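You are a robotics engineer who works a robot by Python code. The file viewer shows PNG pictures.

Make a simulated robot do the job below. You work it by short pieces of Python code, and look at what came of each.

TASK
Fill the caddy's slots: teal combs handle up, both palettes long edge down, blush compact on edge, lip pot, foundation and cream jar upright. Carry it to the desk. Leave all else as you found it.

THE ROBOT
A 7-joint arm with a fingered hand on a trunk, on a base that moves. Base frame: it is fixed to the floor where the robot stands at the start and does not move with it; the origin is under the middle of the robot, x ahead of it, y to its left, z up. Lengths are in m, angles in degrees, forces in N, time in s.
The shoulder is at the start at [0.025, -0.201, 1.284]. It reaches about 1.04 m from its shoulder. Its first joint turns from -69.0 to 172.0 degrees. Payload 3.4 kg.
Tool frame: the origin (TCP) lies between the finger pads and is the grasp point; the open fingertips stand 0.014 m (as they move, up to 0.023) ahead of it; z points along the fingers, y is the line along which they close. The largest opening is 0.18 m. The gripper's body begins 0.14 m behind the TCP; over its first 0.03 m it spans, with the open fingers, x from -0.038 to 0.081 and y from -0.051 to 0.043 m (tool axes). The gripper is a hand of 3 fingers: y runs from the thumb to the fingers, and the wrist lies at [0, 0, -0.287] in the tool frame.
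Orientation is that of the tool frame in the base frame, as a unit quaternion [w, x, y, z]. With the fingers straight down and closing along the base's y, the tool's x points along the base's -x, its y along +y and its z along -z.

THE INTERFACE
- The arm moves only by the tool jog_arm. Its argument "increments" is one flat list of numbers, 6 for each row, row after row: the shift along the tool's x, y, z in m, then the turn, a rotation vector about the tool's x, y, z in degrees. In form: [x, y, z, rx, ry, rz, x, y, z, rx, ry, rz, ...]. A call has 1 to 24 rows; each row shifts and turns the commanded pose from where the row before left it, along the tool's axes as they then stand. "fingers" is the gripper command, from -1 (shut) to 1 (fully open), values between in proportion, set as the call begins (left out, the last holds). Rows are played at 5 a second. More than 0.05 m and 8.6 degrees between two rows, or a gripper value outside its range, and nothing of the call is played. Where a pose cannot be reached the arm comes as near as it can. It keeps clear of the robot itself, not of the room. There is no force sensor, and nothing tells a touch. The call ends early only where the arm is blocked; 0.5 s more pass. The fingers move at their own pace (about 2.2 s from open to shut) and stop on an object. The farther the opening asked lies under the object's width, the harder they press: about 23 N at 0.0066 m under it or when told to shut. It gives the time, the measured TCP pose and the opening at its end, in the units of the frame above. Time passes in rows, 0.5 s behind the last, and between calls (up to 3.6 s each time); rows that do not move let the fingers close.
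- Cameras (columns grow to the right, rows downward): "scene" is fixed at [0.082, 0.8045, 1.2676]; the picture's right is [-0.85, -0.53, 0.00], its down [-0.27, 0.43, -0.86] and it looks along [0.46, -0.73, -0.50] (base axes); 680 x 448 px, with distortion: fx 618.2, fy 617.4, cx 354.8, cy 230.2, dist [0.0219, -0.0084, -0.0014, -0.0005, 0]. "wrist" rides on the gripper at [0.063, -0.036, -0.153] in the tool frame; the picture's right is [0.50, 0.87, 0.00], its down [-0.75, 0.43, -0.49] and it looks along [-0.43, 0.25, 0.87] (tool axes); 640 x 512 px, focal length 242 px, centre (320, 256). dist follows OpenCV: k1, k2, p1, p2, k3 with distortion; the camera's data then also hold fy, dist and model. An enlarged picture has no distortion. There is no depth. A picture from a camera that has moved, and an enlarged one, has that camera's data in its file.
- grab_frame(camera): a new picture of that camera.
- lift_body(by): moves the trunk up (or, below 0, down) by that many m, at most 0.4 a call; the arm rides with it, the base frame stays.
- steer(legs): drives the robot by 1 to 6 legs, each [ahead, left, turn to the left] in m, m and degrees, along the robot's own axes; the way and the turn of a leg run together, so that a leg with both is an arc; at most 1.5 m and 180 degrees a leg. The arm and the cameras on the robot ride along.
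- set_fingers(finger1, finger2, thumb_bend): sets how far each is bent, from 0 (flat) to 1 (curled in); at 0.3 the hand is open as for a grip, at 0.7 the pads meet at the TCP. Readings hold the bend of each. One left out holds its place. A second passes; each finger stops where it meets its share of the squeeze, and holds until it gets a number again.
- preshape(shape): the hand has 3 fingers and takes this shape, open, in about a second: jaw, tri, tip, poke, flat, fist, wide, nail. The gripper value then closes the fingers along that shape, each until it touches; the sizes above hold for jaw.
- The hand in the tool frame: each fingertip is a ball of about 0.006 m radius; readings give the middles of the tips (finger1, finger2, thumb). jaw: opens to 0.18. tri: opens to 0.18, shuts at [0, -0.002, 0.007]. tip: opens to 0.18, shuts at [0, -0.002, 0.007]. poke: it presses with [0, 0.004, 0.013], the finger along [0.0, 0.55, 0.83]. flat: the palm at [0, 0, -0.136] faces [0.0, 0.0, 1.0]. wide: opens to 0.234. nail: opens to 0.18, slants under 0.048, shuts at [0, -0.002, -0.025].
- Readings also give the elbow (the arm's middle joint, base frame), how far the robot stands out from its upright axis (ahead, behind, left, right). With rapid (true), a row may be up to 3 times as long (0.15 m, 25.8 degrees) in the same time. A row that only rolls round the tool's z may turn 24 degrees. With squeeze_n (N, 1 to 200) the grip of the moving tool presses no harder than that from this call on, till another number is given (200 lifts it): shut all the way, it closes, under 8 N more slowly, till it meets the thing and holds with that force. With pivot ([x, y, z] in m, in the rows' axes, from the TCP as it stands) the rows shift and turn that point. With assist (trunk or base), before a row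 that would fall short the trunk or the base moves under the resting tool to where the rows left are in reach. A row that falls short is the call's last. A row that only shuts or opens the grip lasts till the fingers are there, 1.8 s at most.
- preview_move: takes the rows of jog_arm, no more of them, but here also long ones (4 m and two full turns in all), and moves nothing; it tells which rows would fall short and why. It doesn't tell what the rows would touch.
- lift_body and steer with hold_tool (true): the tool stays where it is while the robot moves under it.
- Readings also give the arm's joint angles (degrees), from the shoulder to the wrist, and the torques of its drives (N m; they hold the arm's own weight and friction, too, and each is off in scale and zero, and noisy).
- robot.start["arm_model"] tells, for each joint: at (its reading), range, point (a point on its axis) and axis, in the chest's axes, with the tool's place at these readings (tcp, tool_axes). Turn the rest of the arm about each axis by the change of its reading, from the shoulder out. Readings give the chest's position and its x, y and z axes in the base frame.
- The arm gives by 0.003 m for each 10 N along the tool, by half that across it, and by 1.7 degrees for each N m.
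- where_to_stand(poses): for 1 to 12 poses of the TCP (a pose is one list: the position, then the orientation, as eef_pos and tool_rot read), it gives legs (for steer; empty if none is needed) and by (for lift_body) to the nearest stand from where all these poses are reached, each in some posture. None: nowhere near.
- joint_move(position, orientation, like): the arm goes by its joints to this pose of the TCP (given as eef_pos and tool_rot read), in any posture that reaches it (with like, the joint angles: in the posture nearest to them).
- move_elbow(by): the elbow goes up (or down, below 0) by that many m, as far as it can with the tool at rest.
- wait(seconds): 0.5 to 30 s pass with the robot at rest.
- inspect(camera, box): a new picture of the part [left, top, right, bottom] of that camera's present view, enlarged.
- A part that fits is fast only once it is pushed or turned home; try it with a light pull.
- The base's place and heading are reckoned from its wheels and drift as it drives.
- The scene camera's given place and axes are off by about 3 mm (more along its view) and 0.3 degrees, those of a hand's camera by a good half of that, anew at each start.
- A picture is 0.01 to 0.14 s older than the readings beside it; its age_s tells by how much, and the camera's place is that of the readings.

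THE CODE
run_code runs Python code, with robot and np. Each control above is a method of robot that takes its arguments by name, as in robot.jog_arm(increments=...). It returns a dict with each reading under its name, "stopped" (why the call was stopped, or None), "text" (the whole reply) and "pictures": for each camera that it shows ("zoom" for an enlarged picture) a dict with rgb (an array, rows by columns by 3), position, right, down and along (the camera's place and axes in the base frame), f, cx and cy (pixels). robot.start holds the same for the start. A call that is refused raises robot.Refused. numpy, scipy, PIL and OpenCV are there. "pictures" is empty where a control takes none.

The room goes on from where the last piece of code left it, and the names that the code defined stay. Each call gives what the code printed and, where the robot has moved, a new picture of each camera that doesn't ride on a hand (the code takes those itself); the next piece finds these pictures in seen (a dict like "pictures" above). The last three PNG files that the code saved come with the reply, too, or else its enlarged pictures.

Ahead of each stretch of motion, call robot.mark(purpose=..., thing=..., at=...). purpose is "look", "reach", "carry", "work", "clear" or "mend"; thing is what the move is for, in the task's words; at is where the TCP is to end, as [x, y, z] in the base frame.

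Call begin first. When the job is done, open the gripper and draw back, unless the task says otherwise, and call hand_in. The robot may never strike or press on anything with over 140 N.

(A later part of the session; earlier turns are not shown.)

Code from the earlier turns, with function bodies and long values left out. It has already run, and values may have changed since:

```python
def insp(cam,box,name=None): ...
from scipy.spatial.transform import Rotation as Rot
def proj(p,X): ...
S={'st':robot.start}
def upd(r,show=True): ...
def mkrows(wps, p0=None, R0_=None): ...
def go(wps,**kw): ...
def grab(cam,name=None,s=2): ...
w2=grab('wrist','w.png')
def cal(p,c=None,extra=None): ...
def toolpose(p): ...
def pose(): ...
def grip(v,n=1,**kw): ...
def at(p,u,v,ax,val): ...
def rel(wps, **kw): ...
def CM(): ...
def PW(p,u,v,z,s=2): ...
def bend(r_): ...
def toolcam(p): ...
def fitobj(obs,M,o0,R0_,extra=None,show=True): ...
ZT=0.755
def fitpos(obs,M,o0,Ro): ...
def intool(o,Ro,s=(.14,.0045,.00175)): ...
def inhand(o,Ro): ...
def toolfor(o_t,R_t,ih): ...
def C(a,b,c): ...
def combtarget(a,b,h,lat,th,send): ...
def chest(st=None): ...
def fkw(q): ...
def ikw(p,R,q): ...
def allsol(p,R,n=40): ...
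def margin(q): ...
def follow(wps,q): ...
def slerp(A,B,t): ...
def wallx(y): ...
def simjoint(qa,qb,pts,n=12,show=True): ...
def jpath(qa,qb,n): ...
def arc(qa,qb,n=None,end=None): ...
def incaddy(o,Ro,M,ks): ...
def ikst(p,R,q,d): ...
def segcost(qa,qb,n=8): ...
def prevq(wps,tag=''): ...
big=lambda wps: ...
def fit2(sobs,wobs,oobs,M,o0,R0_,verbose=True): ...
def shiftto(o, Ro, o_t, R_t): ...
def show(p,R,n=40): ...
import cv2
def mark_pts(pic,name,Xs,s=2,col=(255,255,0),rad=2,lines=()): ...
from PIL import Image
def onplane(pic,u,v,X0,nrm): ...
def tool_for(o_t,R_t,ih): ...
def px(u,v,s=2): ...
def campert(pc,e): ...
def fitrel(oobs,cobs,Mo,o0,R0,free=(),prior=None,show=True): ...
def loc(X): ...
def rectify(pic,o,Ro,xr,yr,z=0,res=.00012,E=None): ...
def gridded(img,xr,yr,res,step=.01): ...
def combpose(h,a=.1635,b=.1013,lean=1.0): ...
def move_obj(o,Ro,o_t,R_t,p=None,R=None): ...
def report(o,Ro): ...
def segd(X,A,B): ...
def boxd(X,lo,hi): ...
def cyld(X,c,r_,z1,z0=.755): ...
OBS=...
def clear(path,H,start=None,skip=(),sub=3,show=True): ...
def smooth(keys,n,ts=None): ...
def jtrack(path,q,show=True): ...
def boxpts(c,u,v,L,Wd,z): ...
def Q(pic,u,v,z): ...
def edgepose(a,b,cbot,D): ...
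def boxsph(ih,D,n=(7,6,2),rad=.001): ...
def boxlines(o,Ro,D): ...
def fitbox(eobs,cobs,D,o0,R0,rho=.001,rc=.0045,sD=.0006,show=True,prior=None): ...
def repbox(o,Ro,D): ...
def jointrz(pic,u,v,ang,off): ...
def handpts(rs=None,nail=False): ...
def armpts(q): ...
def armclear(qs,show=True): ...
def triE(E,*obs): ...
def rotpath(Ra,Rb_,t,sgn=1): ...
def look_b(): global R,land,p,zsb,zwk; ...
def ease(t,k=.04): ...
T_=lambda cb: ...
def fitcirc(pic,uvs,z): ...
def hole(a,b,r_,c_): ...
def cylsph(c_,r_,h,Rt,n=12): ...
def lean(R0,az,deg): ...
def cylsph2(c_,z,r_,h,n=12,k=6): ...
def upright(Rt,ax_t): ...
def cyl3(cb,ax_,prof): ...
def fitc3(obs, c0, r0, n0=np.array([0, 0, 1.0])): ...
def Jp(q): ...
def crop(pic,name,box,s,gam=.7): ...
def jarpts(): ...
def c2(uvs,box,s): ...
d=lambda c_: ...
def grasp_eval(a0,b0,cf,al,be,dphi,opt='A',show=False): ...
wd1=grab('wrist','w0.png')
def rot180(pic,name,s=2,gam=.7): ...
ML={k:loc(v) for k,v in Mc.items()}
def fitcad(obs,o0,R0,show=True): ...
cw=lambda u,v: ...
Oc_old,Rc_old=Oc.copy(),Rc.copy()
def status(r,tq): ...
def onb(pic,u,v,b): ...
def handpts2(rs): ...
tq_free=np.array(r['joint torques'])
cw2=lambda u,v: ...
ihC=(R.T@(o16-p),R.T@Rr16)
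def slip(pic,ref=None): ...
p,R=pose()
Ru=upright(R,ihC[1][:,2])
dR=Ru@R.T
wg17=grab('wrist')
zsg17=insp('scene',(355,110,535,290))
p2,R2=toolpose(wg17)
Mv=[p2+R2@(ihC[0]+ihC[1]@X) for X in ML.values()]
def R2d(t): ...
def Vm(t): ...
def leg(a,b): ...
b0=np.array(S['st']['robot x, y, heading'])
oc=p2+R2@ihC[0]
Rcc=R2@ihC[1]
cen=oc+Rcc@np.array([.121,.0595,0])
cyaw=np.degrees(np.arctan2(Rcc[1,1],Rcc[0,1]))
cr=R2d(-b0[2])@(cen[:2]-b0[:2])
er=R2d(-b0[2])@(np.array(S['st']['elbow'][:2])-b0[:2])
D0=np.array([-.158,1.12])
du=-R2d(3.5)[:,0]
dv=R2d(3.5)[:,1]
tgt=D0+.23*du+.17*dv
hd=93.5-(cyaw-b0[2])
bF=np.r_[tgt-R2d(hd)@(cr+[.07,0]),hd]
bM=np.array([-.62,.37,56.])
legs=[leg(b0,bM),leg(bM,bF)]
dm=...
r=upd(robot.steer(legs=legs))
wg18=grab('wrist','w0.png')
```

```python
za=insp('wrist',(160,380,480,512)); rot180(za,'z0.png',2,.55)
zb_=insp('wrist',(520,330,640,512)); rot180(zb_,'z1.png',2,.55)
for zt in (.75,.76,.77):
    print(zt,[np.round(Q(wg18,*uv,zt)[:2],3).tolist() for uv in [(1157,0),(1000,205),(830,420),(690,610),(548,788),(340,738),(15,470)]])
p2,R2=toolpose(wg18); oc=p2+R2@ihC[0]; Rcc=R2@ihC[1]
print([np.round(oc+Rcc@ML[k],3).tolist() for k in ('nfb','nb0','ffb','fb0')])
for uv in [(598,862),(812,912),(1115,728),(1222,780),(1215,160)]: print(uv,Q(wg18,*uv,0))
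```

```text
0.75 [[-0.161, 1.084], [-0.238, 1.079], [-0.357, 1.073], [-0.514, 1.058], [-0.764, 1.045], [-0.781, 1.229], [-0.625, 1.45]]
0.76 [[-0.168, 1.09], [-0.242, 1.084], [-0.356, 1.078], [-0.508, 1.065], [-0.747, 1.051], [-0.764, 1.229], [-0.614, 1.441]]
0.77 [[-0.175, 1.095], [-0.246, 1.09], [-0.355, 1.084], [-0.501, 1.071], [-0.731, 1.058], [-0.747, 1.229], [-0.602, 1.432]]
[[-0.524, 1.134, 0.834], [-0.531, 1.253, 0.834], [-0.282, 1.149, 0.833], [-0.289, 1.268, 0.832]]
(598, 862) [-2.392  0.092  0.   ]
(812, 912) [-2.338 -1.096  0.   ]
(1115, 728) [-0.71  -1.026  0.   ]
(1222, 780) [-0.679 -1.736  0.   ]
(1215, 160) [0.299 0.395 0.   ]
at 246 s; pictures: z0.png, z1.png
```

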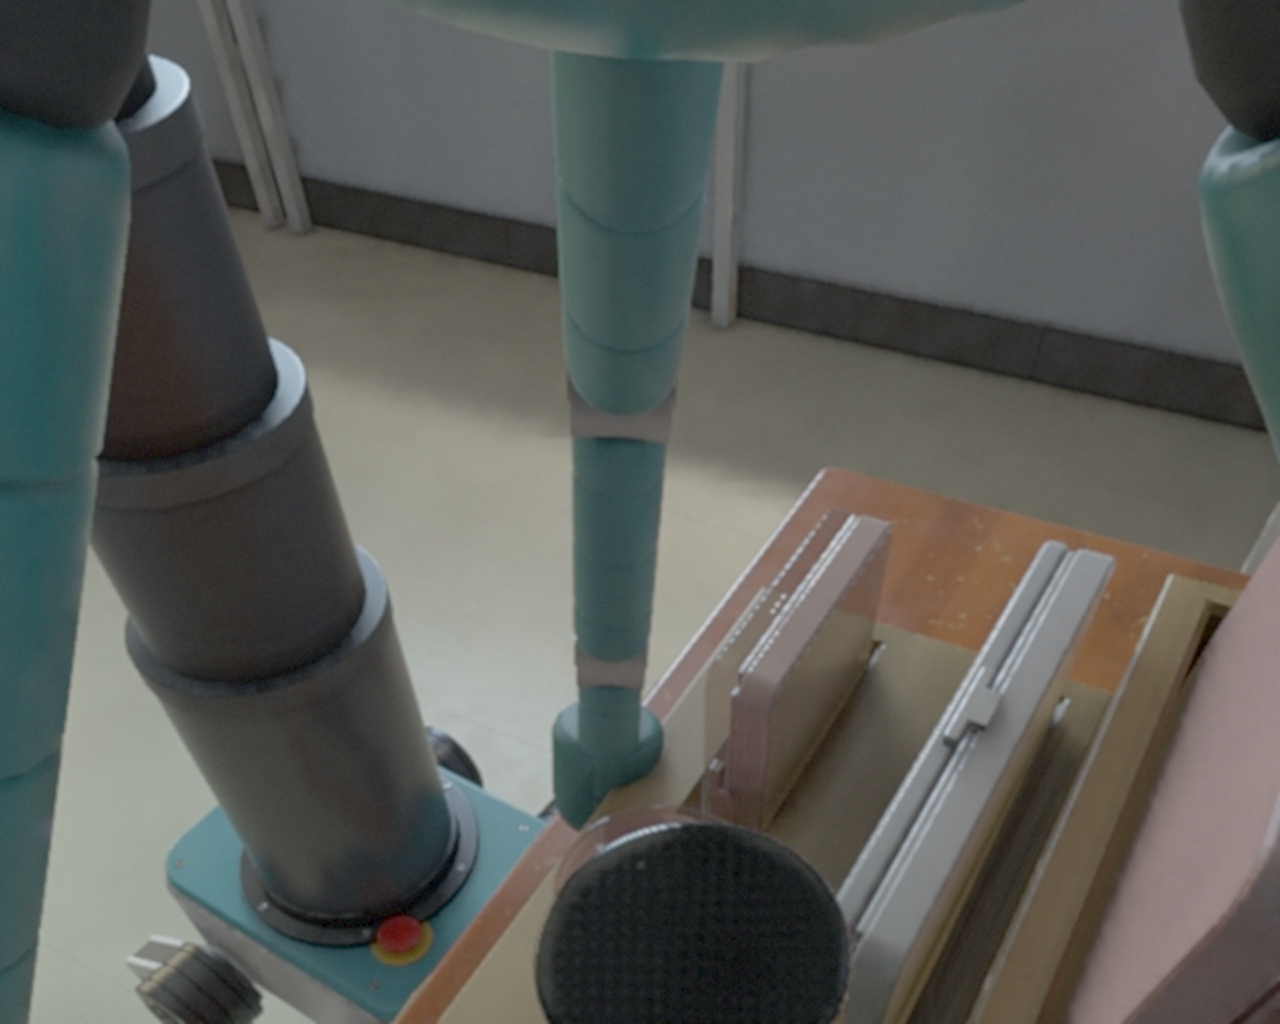

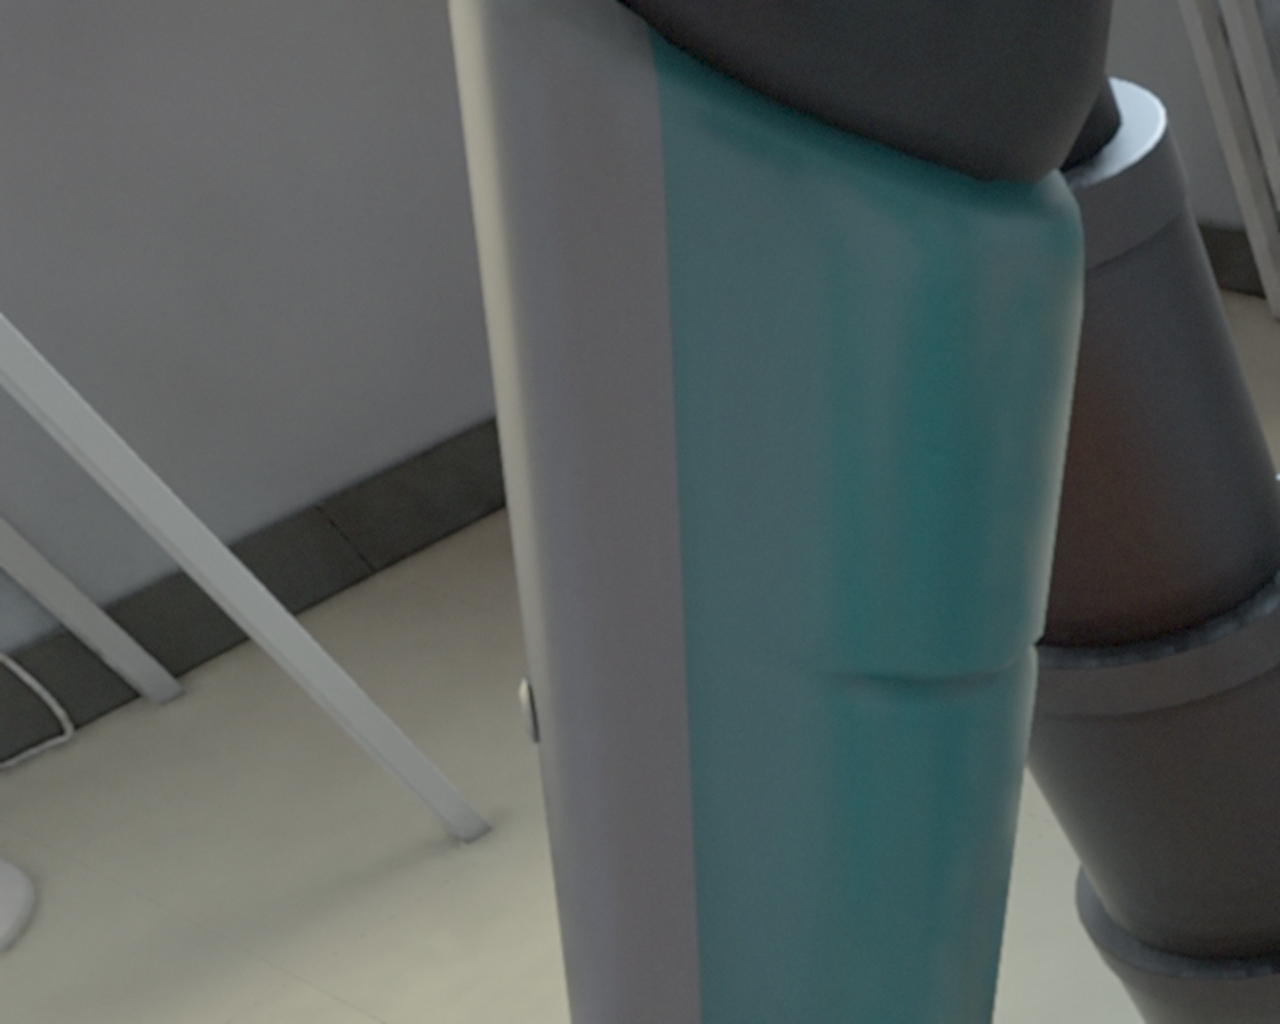

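```python
zA=insp('wrist',(235,350,315,414)); crop(zA,'z0.png',(0,0,640,512),2,.55)
zA2=insp('wrist',(420,0,520,80)); 
tq_hold=np.array(S['st']['joint torques'])
p,R=pose(); Ru=upright(R,ihC[1][:,2]); dR=Ru@R.T
r=rel([((.002,.007,-.001),None,.01),((.011,.037,-.012),slerp(np.eye(3),dR,.6),.017),((.016,.052,-.026),dR,.012),((.017,.055,-.033),dR,.008)])
wg19=grab('wrist','w0.png'); slip(wg19,wg18)
p2,R2=toolpose(wg19); oc=p2+R2@ihC[0]; Rcc=R2@ihC[1]
print([np.round(oc+Rcc@ML[k],3).tolist() for k in ('nfb','nb0','ffb','fb0')])
X=Q(wg18,548,788,.77); uv=proj(cal(wg19),X)[0]; print(uv)
zB=insp('wrist',(uv[0]-40,uv[1]-32,uv[0]+40,uv[1]+32)); crop(zB,'z1.png',(0,0,640,512),2,.55)
```

```text
t 247.6 stop None pos [-0.3802, 1.2347, 0.8262] w 0.1561 bend [0.42, 0.41, 0.36] q [75.6, 53.8, -95.8, 110.3, 76.5, -77.7, -125.9]
  err mm [ 0.521 -0.005  1.016] deg [-0.1    0.084 -0.019]
{'jar_top': (-0.25, 0.25, 1.0), 'jar_low': (0.5, 0.0, 0.99), 'c2slot': (0.25, 0.0, 0.99), 'bkslot': (0.0, -0.25, 0.99), 'navy': (0.0, 0.0, 1.0), 'step': (-0.25, 0.75, 1.0)}
[[-0.506, 1.189, 0.801], [-0.514, 1.308, 0.801], [-0.264, 1.204, 0.801], [-0.272, 1.323, 0.801]]
[295.505 427.331]
at 248 s; pictures: scene, z0.png, w0.png, z1.png
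```

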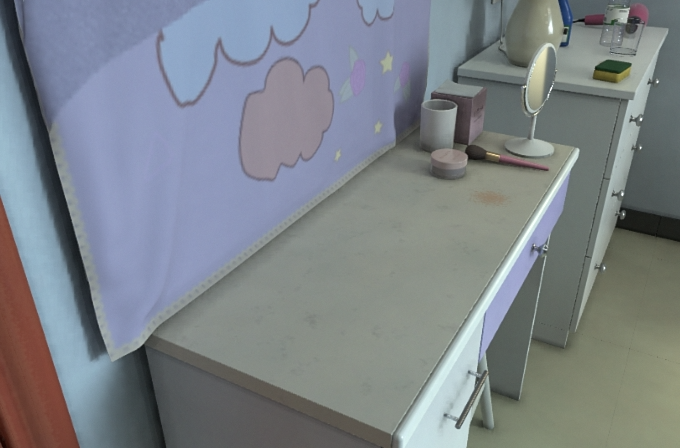

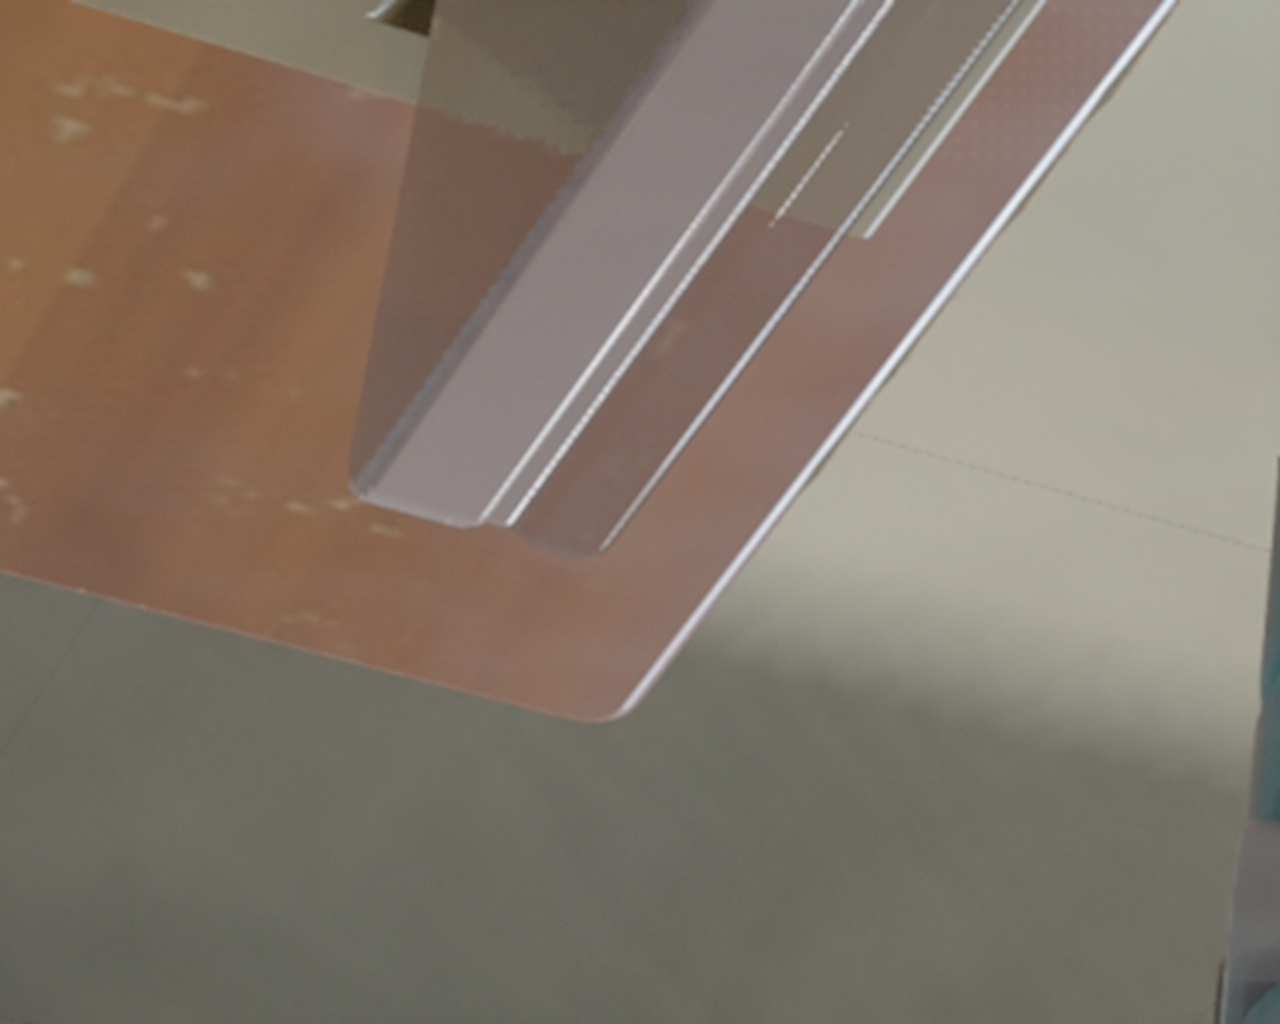

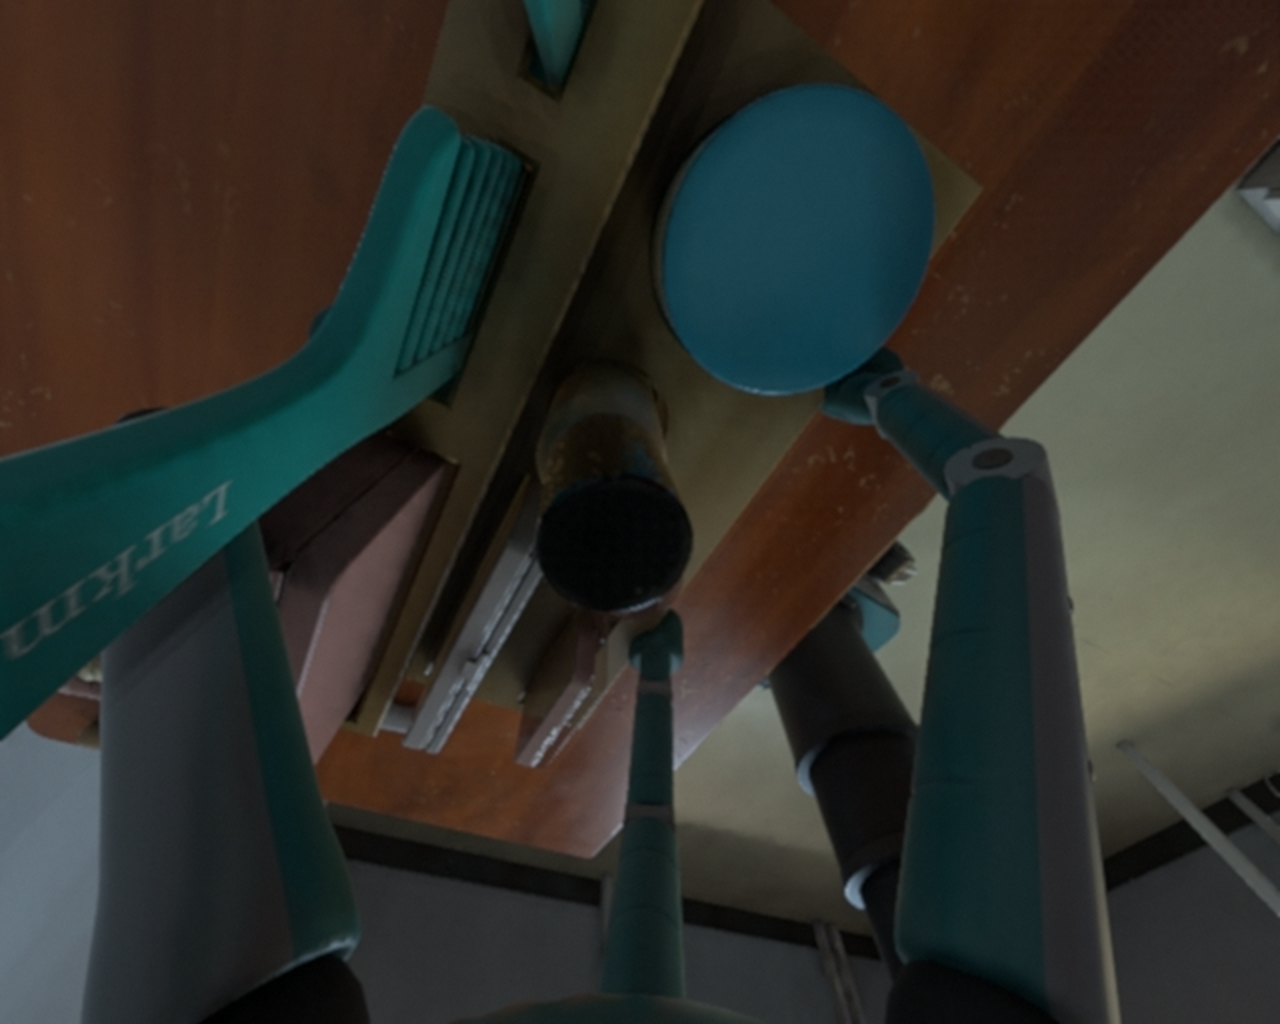

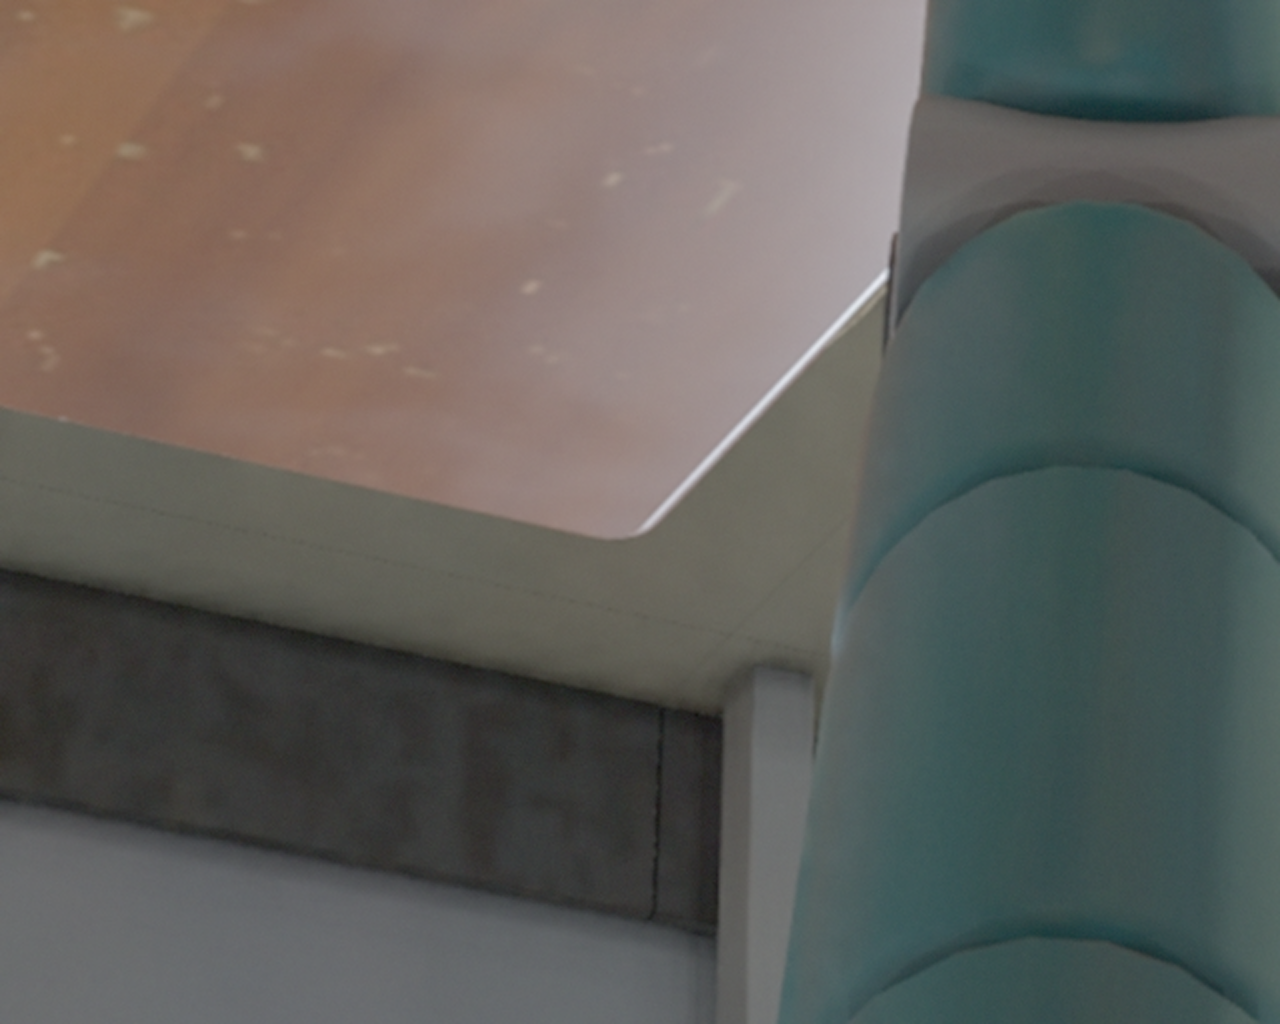

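```python
prs=[((79,277),(131,151)),((197,280),(250,152)),((70,128),(130,17)),((157,222),(213,101)),((297,507),(333,353)),((343,504),(380,349)),((605,720),(621,539))]
E_={'w':np.zeros(6),'s':np.zeros(6)}
for a_,b_ in prs: print(np.round(triE(E_,(zA,*a_),(zB,*b_)),4))
# dense check: best plane height by photo-consistency on the desk near the caddy
def planeview(pic,z,xs,ys):
    XX,YY=np.meshgrid(xs,ys); P_=np.c_[XX.ravel(),YY.ravel(),np.full(XX.size,z)]
    uv=proj(cal(pic),P_).reshape(*XX.shape,2).astype(np.float32)
    g=np.log(pic['rgb'].astype(np.float32).mean(2)+5); im=cv2.remap(g,uv[...,0],uv[...,1],cv2.INTER_CUBIC)
    return cv2.GaussianBlur(im,(0,0),1)-cv2.GaussianBlur(im,(0,0),7)
for nm,xs,ys in (('behind',np.arange(-.40,-.25,.001),np.arange(1.375,1.43,.001)),('right',np.arange(-.235,-.19,.001),np.arange(1.115,1.18,.001))):
    sc=[]
    for z in np.arange(.745,.795,.002):
        A_,B_=planeview(wg18,z,xs,ys),planeview(wg19,z,xs,ys); sc.append((round(float((A_*B_).sum()/np.sqrt((A_*A_).sum()*(B_*B_).sum())),2),round(z,3)))
    print(nm,sorted(sc)[-3:])
for z in (.76,.765,.77,.775):
    e1=np.array([Q(wg18,*uv,z)[:2] for uv in [(1157,0),(1000,205),(830,420)]]); e2=np.array([Q(wg19,*uv,z)[:2] for uv in [(1279,140),(1150,275),(1003,425),(860,578)]])
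    f=lambda e:np.polyval(np.polyfit(e[:,0],e[:,1],1),-.3)
    print(z,round(f(e1),4),round(f(e2),4))
print(cal(wg19)['position']-cal(wg18)['position'])
```

```text
[-0.687  1.139  0.773]
[-0.682  1.129  0.773]
[-0.668  1.148  0.772]
[-0.676  1.135  0.773]
[-0.711  1.105  0.773]
[-0.708  1.101  0.773]
[-0.733  1.059  0.772]
behind [(-0.0, np.float64(0.791)), (-0.0, np.float64(0.793)), (-0.0, np.float64(0.795))]
right [(0.13, np.float64(0.773)), (0.14, np.float64(0.775)), (0.14, np.float64(0.777))]
0.76 1.0815 1.0759
0.765 1.0844 1.0805
0.77 1.0873 1.0852
0.775 1.0902 1.0899
[ 0.017  0.055 -0.032]
at 248 s; pictures: none, as the robot has not moved
```

```python
tq_hold=np.array(S['st']['joint torques'])
p,R=pose(); robot.mark(purpose='carry',thing='caddy',at=[float(p[0]),float(p[1]),float(p[2]-.027)])
r=rel([((0,0,-.014),None,.007),((0,0,-.019),None,.005),((0,0,-.0275),None,.003)]); status(r,tq_hold)
wg20=grab('wrist','w0.png'); slip(wg20,wg19); print(r['joint torques'],tq_hold,tq_free)
```

```text
t 249.1 stop None pos [-0.3827, 1.2343, 0.8002] w 0.1562 bend [0.42, 0.41, 0.36] q [73.3, 52.7, -96.6, 108.4, 74.2, -75.7, -125.8]
  err mm [-0.509 -0.452  0.455] deg [ 0.046 -0.383 -0.025]
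r [69.3 72.2 85. ] lat [ 7.  -8.6 -0.2] z [12.8 10.7  7.1] dt [-0.85  0.76 -0.85 -0.12 -0.05 -0.14 -0.16] F(a,b,c) [ 0.8  0.9 -1. ]
{'jar_top': (1.0, 0.5, 0.98), 'jar_low': (0.25, 0.5, 0.99), 'c2slot': (0.5, 0.25, 1.0), 'bkslot': (0.0, 0.0, 0.99), 'navy': (0.0, -0.25, 1.0), 'step': (0.75, -0.75, 1.0)}
[23.48, 3.23, 12.6, 2.25, -1.69, 0.08, -0.06] [24.33  2.47 13.45  2.37 -1.64  0.22  0.1 ] [17.2   2.91  8.58  2.11 -0.87  0.08  0.11]
at 249 s; pictures: scene, w0.png
```

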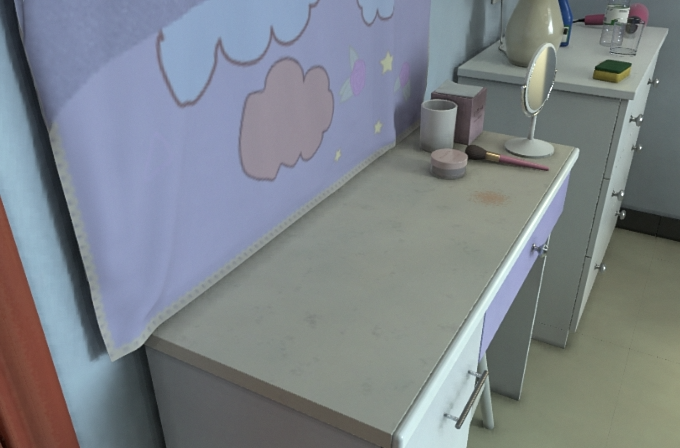

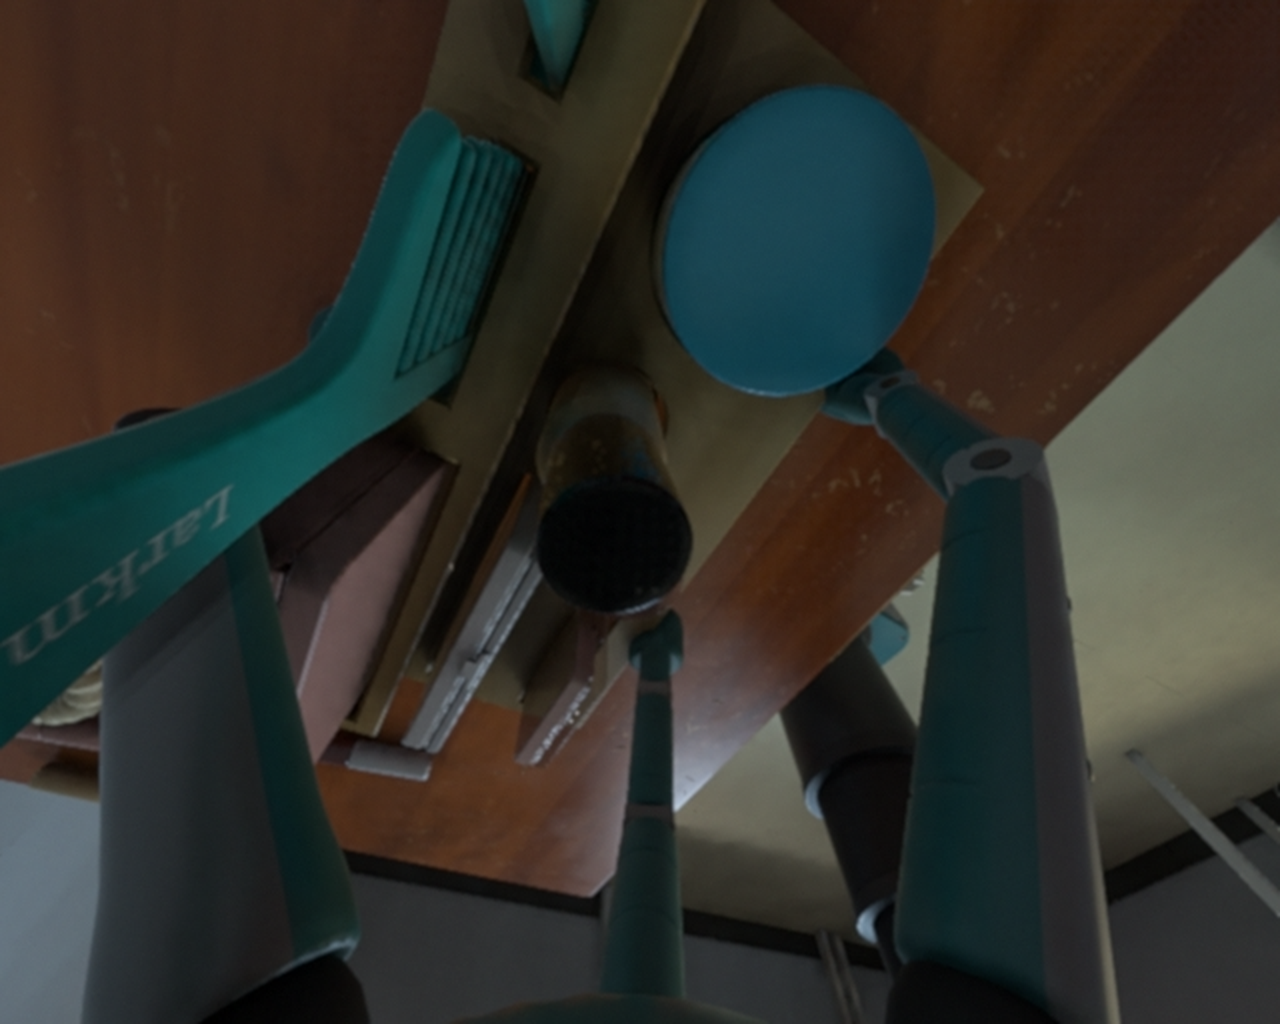

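```python
r=rel([((0,0,-.0052),None,.0027)]); status(r,tq_hold)
wg21=grab('wrist'); slip(wg21,wg19); print(r['joint torques'])
```

```text
t 249.8 stop None pos [-0.3812, 1.2358, 0.8007] w 0.156 bend [0.42, 0.41, 0.36] q [73.2, 52.4, -96.6, 107.9, 74.3, -75.8, -126.0]
  err mm [-0.129  0.774  5.039] deg [-0.192 -0.011 -0.076]
r [69.3 72.2 85. ] lat [ 7.  -8.6 -0.2] z [12.8 10.7  7.1] dt [-5.74 -0.24 -4.02 -0.39  0.95  0.21 -0.11] F(a,b,c) [  0.9  -0.6 -10.6]
{'jar_top': (1.25, -0.25, 0.98), 'jar_low': (0.5, 0.5, 0.99), 'c2slot': (0.25, -0.25, 0.99), 'bkslot': (0.0, 0.0, 0.99), 'navy': (-0.25, 0.5, 1.0), 'step': (0.5, -0.25, 1.0)}
[18.59, 2.23, 9.43, 1.98, -0.69, 0.43, -0.01]
at 250 s; pictures: scene
```

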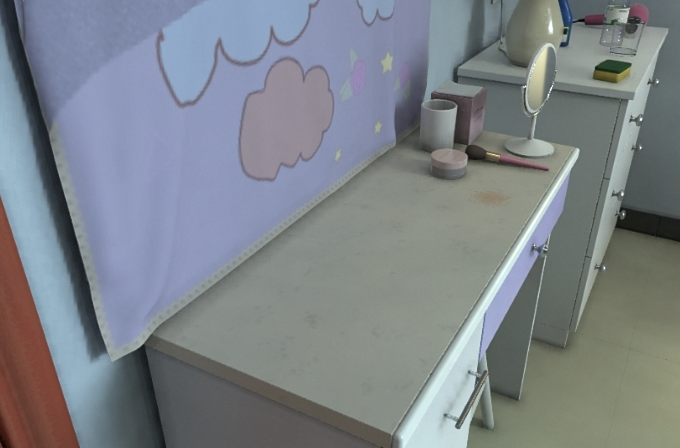

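```python
p,R=pose(); oc=p+R@ihC[0]; Rcc=R@ihC[1]; cyaw=np.degrees(np.arctan2(Rcc[1,1],Rcc[0,1]))
print(oc,cyaw,Rcc[:,2])
Oc=oc.copy(); Rc=Rot.from_euler('z',cyaw-3.47,degrees=True).as_matrix()@Rc_old; Mc=CM()
cF=C(.1415,.0575,0)[:2]; cCap=C(.1455,.056,0)[:2]
for k in ('wall','table','powder','mirror','cup'): OBS.pop(k,None)
print('cam',loc(cal(wg21)['position'])*1000)
for uv in [(440,390),(400,420),(300,487),(150,615),(0,745),(300,357),(150,420),(0,468)]:
    print(uv,[np.round(onb(wg21,*uv,b)*1000).astype(int).tolist() for b in (.097,.103)])
pm=loc(p); print(pm)
keys=[(p,R),(C(*(pm+[-.004,-.004,.012])),R),(C(*(pm+[-.010,-.009,.045])),R),(C(*(pm+[-.014,-.014,.11])),R),(C(*(pm+[-.014,-.045,.18])),R),(C(*(pm+[.012,-.11,.235])),R),(C(.185,-.115,.285),R)]
pE=smooth(keys,10,np.array([0,1.3,2.7,4.4,6.3,8.3,10])/10)
for rr in (.11,.124): clear(pE,handpts2([rr]*3))
qs=jtrack(pE,np.array(S['st']['joint angles']))
print([ (round(np.linalg.norm(r_[:3]),3)) for r_ in mkrows(pE)])
```

```text
[-0.507  1.19   0.774] 93.40550020804785 [-0.005  0.004  1.   ]
cam [189.35   77.751 177.124]
(440, 390) [[145, 97, 73], [131, 103, 41]]
(400, 420) [[147, 97, 97], [133, 103, 72]]
(300, 487) [[151, 97, 128], [138, 103, 113]]
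(150, 615) [[150, 97, 148], [138, 103, 139]]
(0, 745) [[149, 97, 158], [137, 103, 153]]
(300, 357) [[168, 97, 134], [161, 103, 120]]
(150, 420) [[168, 97, 149], [161, 103, 140]]
(0, 468) [[168, 97, 157], [162, 103, 151]]
[0.127 0.037 0.027]
{'front': (10, 0, 48), 'back': (14, 2, 73), 'tail': (0, 0, 79), 'wide': (4, 0, 79), 'pink': (7, 0, 57), 'blush': (24, 0, 40), 'lip': (53, 0, 46), 'found': (37, 0, 53), 'cream': (24, 0, 15)}
{'front': (18, 0, 48), 'back': (29, 2, 73), 'tail': (0, 0, 79), 'wide': (4, 0, 79), 'pink': (14, 0, 56), 'blush': (30, 0, 43), 'found': (40, 0, 53), 'cream': (33, 0, 18)}
[-0.385  1.231  0.809] [  74.   53.  -96.  109.   75.  -77. -125.] 0 dq 1
[-0.389  1.227  0.826] [  75.   53.  -96.  111.   76.  -78. -124.] 0 dq 2
[-0.393  1.224  0.855] [  77.   54.  -94.  114.   78.  -81. -123.] 0 dq 3
[-0.395  1.221  0.895] [  81.   55.  -93.  116.   82.  -85. -122.] 0 dq 4
[-0.395  1.214  0.934] [  84.   57.  -91.  119.   85.  -88. -121.] 0 dq 4
[-0.394  1.195  0.971] [  87.   59.  -88.  123.   89.  -91. -120.] 0 dq 4
[-0.388  1.169  1.003] [  90.   62.  -86.  128.   93.  -94. -118.] 0 dq 5
[-0.37   1.134  1.03 ] [  92.   68.  -84.  134.   97.  -96. -118.] 0 dq 6
[-0.347  1.107  1.047] [  94.   73.  -83.  137.  100.  -98. -120.] 0 dq 5
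[-0.315  1.086  1.059] [  96.   80.  -81.  139.  102. -100. -124.] 0 dq 6
[np.float64(0.009), np.float64(0.018), np.float64(0.029), np.float64(0.04), np.float64(0.04), np.float64(0.042), np.float64(0.042), np.float64(0.047), np.float64(0.039), np.float64(0.04)]
at 250 s; pictures: none, as the robot has not moved
```

```python
robot.mark(purpose='clear',thing='caddy',at=[float(x) for x in pE[-1][0]])
r=grip(1.0,n=1)
r=go(pE)
wf=grab('wrist','w0.png')
uv=proj(cal(wf),np.array([C(.12,.06,.08)]))[0]; print(uv)
zf=insp('wrist',(max(0,uv[0]-130),max(0,uv[1]-104),uv[0]+130,uv[1]+104)); crop(zf,'z0.png',(0,0,640,512),2,.6)
mark_pts(zf,'z1.png',list(Mc.values()))
```

```text
t 251.5 stop None pos [-0.3816, 1.2339, 0.794] w 0.2339 bend [0.1, 0.11, 0.31] q [72.6, 52.6, -96.7, 107.9, 73.6, -74.8, -126.0]
  tips [[0.1069, 0.0624, -0.0097], [-0.1064, 0.0613, -0.0104], [-0.0002, -0.1246, -0.0087]]
t 254.1 stop None pos [-0.3152, 1.0869, 1.058] w 0.2335 bend [0.1, 0.11, 0.31] q [94.3, 79.2, -80.2, 138.6, 102.2, -100.0, -123.8]
  err mm [-1.236 -0.791 -1.028] deg [-0.301  0.061  0.142]
[172.738 151.946]
at 254 s; pictures: scene, w0.png, z0.png, z1.png
```

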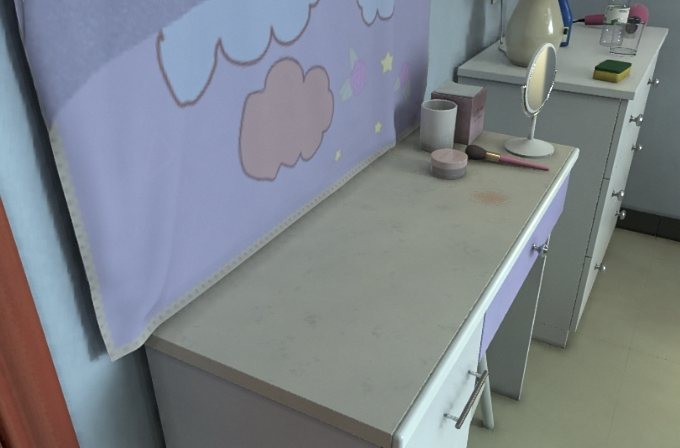

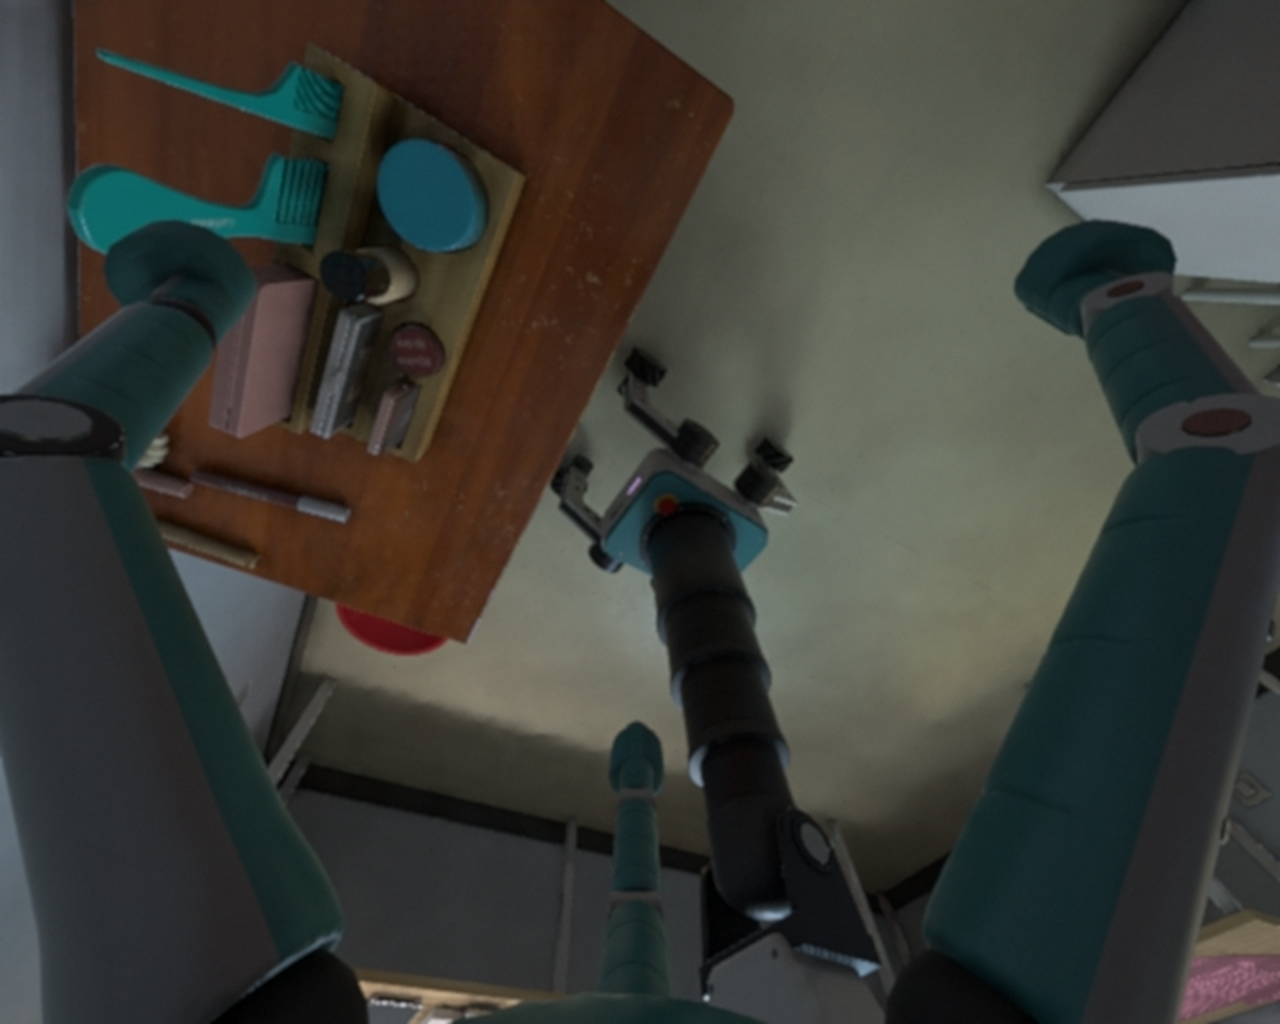

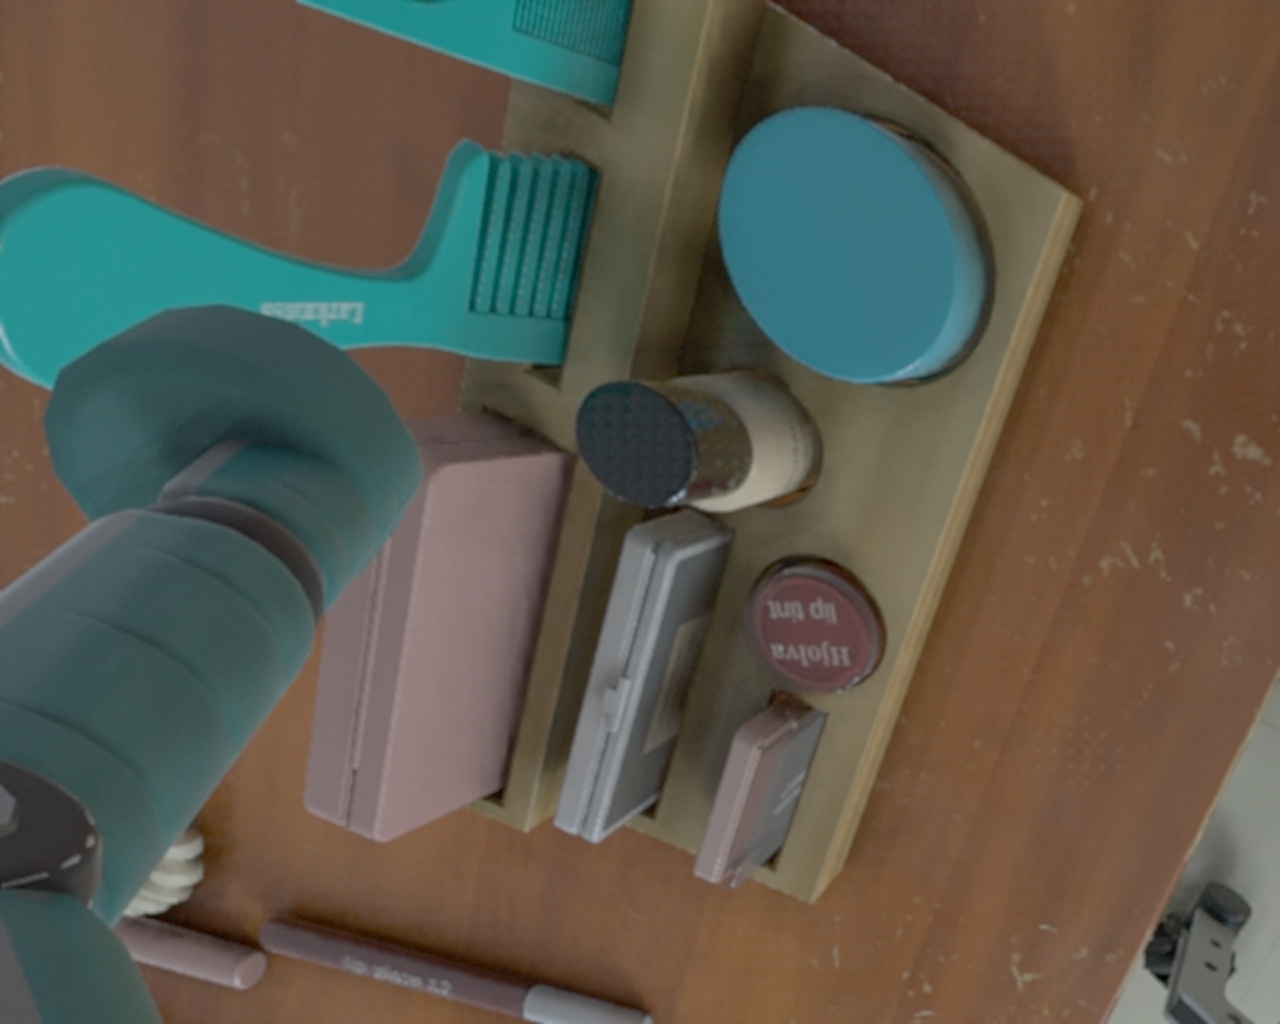

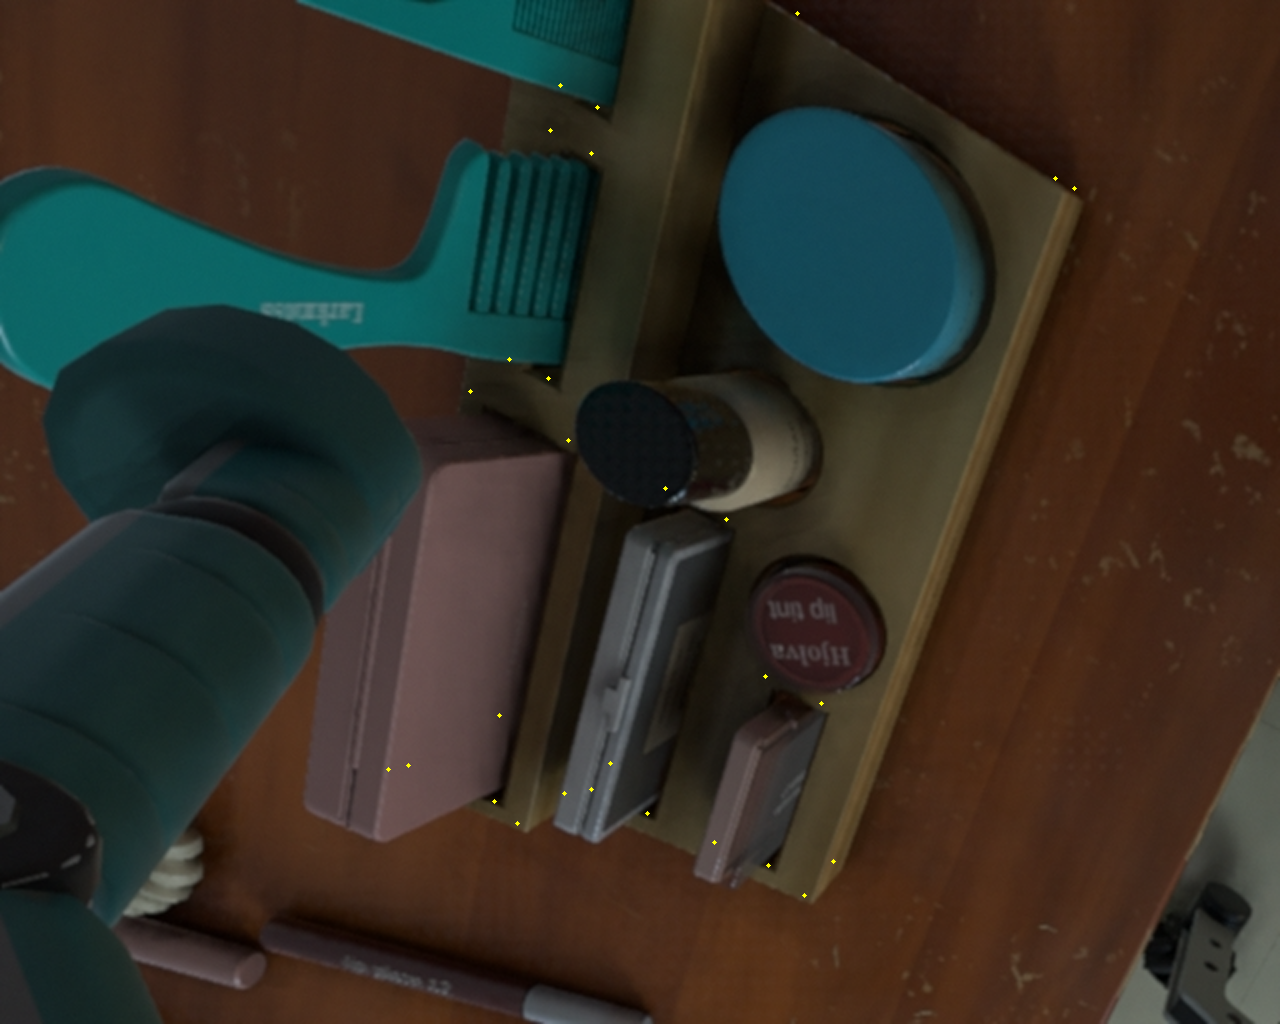

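```python
sN=grab('scene'); A_=robot.start['pictures']['scene']['rgb']; B_=sN['rgb']
im=np.vstack([A_[60:230,390:600],B_[60:230,390:600]]); Image.fromarray(cv2.resize(im,None,fx=4,fy=4,interpolation=cv2.INTER_CUBIC)).save('z0.png')
print('tail tip',np.round(onb(wf,99,53,.101)*1000),np.round(onb(wf,99,53,.107)*1000),'wide top',np.round(onb(wf,70,205,.101)*1000),np.round(onb(wf,70,205,.107)*1000))
print('desk corners',[np.round(loc(Q(wf,*uv,Oc[2]-.0026))[:2],3).tolist() for uv in [(733,100),(466,642)]],'stick',np.round(loc(Q(wf,270,495,Oc[2]))[:2],3))
p,R=pose(); H=handpts2([.124]*3); X=p+H[:,:3]@R.T; print({k:round((f(X)-H[:,3]).min(),3) for k,f in OBS.items()})
```

```text
tail tip [206. 101. 206.] [205. 107. 198.] wide top [156. 101. 217.] [153. 107. 209.]
desk corners [[0.353, -0.112], [-0.23, -0.118]] stick [-0.12   0.116]
{'front': np.float64(0.249), 'back': np.float64(0.232), 'tail': np.float64(0.105), 'wide': np.float64(0.106), 'pink': np.float64(0.203), 'navy': np.float64(0.229), 'blush': np.float64(0.246), 'lip': np.float64(0.245), 'found': np.float64(0.175), 'cream': np.float64(0.219)}
at 254 s; pictures: z0.png
```

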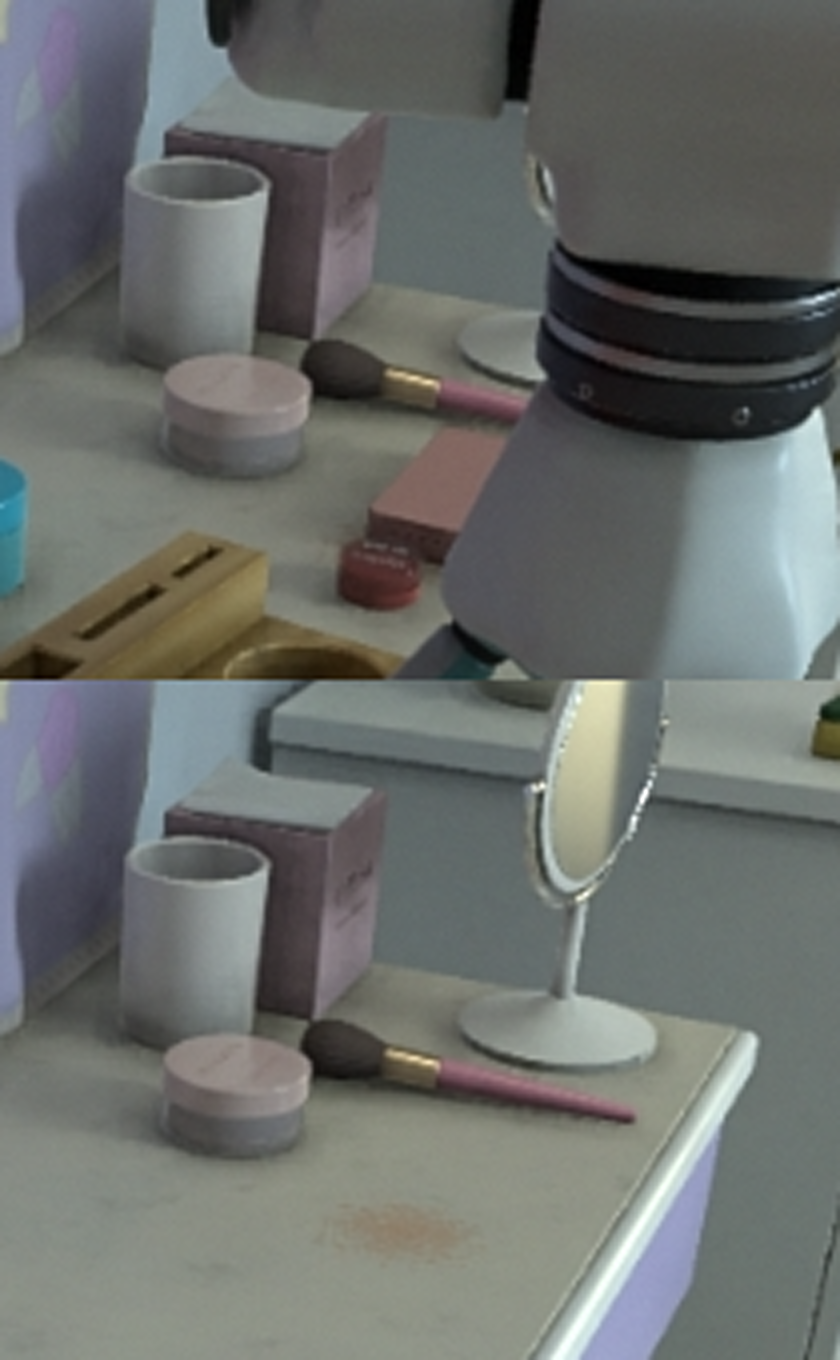

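```python
Xs=Q(sN,2*492,2*198,ZT); print(Xs)
for k in ('w2','w6','w3'):
    v=globals()[k]; uv=proj(cal(v),Xs)[0]; print(k,np.round(uv))
v=w2; uv=proj(cal(v),Xs)[0].astype(int); crop(v,'z0.png',(max(0,uv[0]-70),max(0,uv[1]-56),uv[0]+70,uv[1]+56),8,.6)
```

```text
[ 0.407 -0.192  0.755]
w2 [239. 338.]
w6 [152. 386.]
w3 [222. 398.]
at 254 s; pictures: z0.png
```

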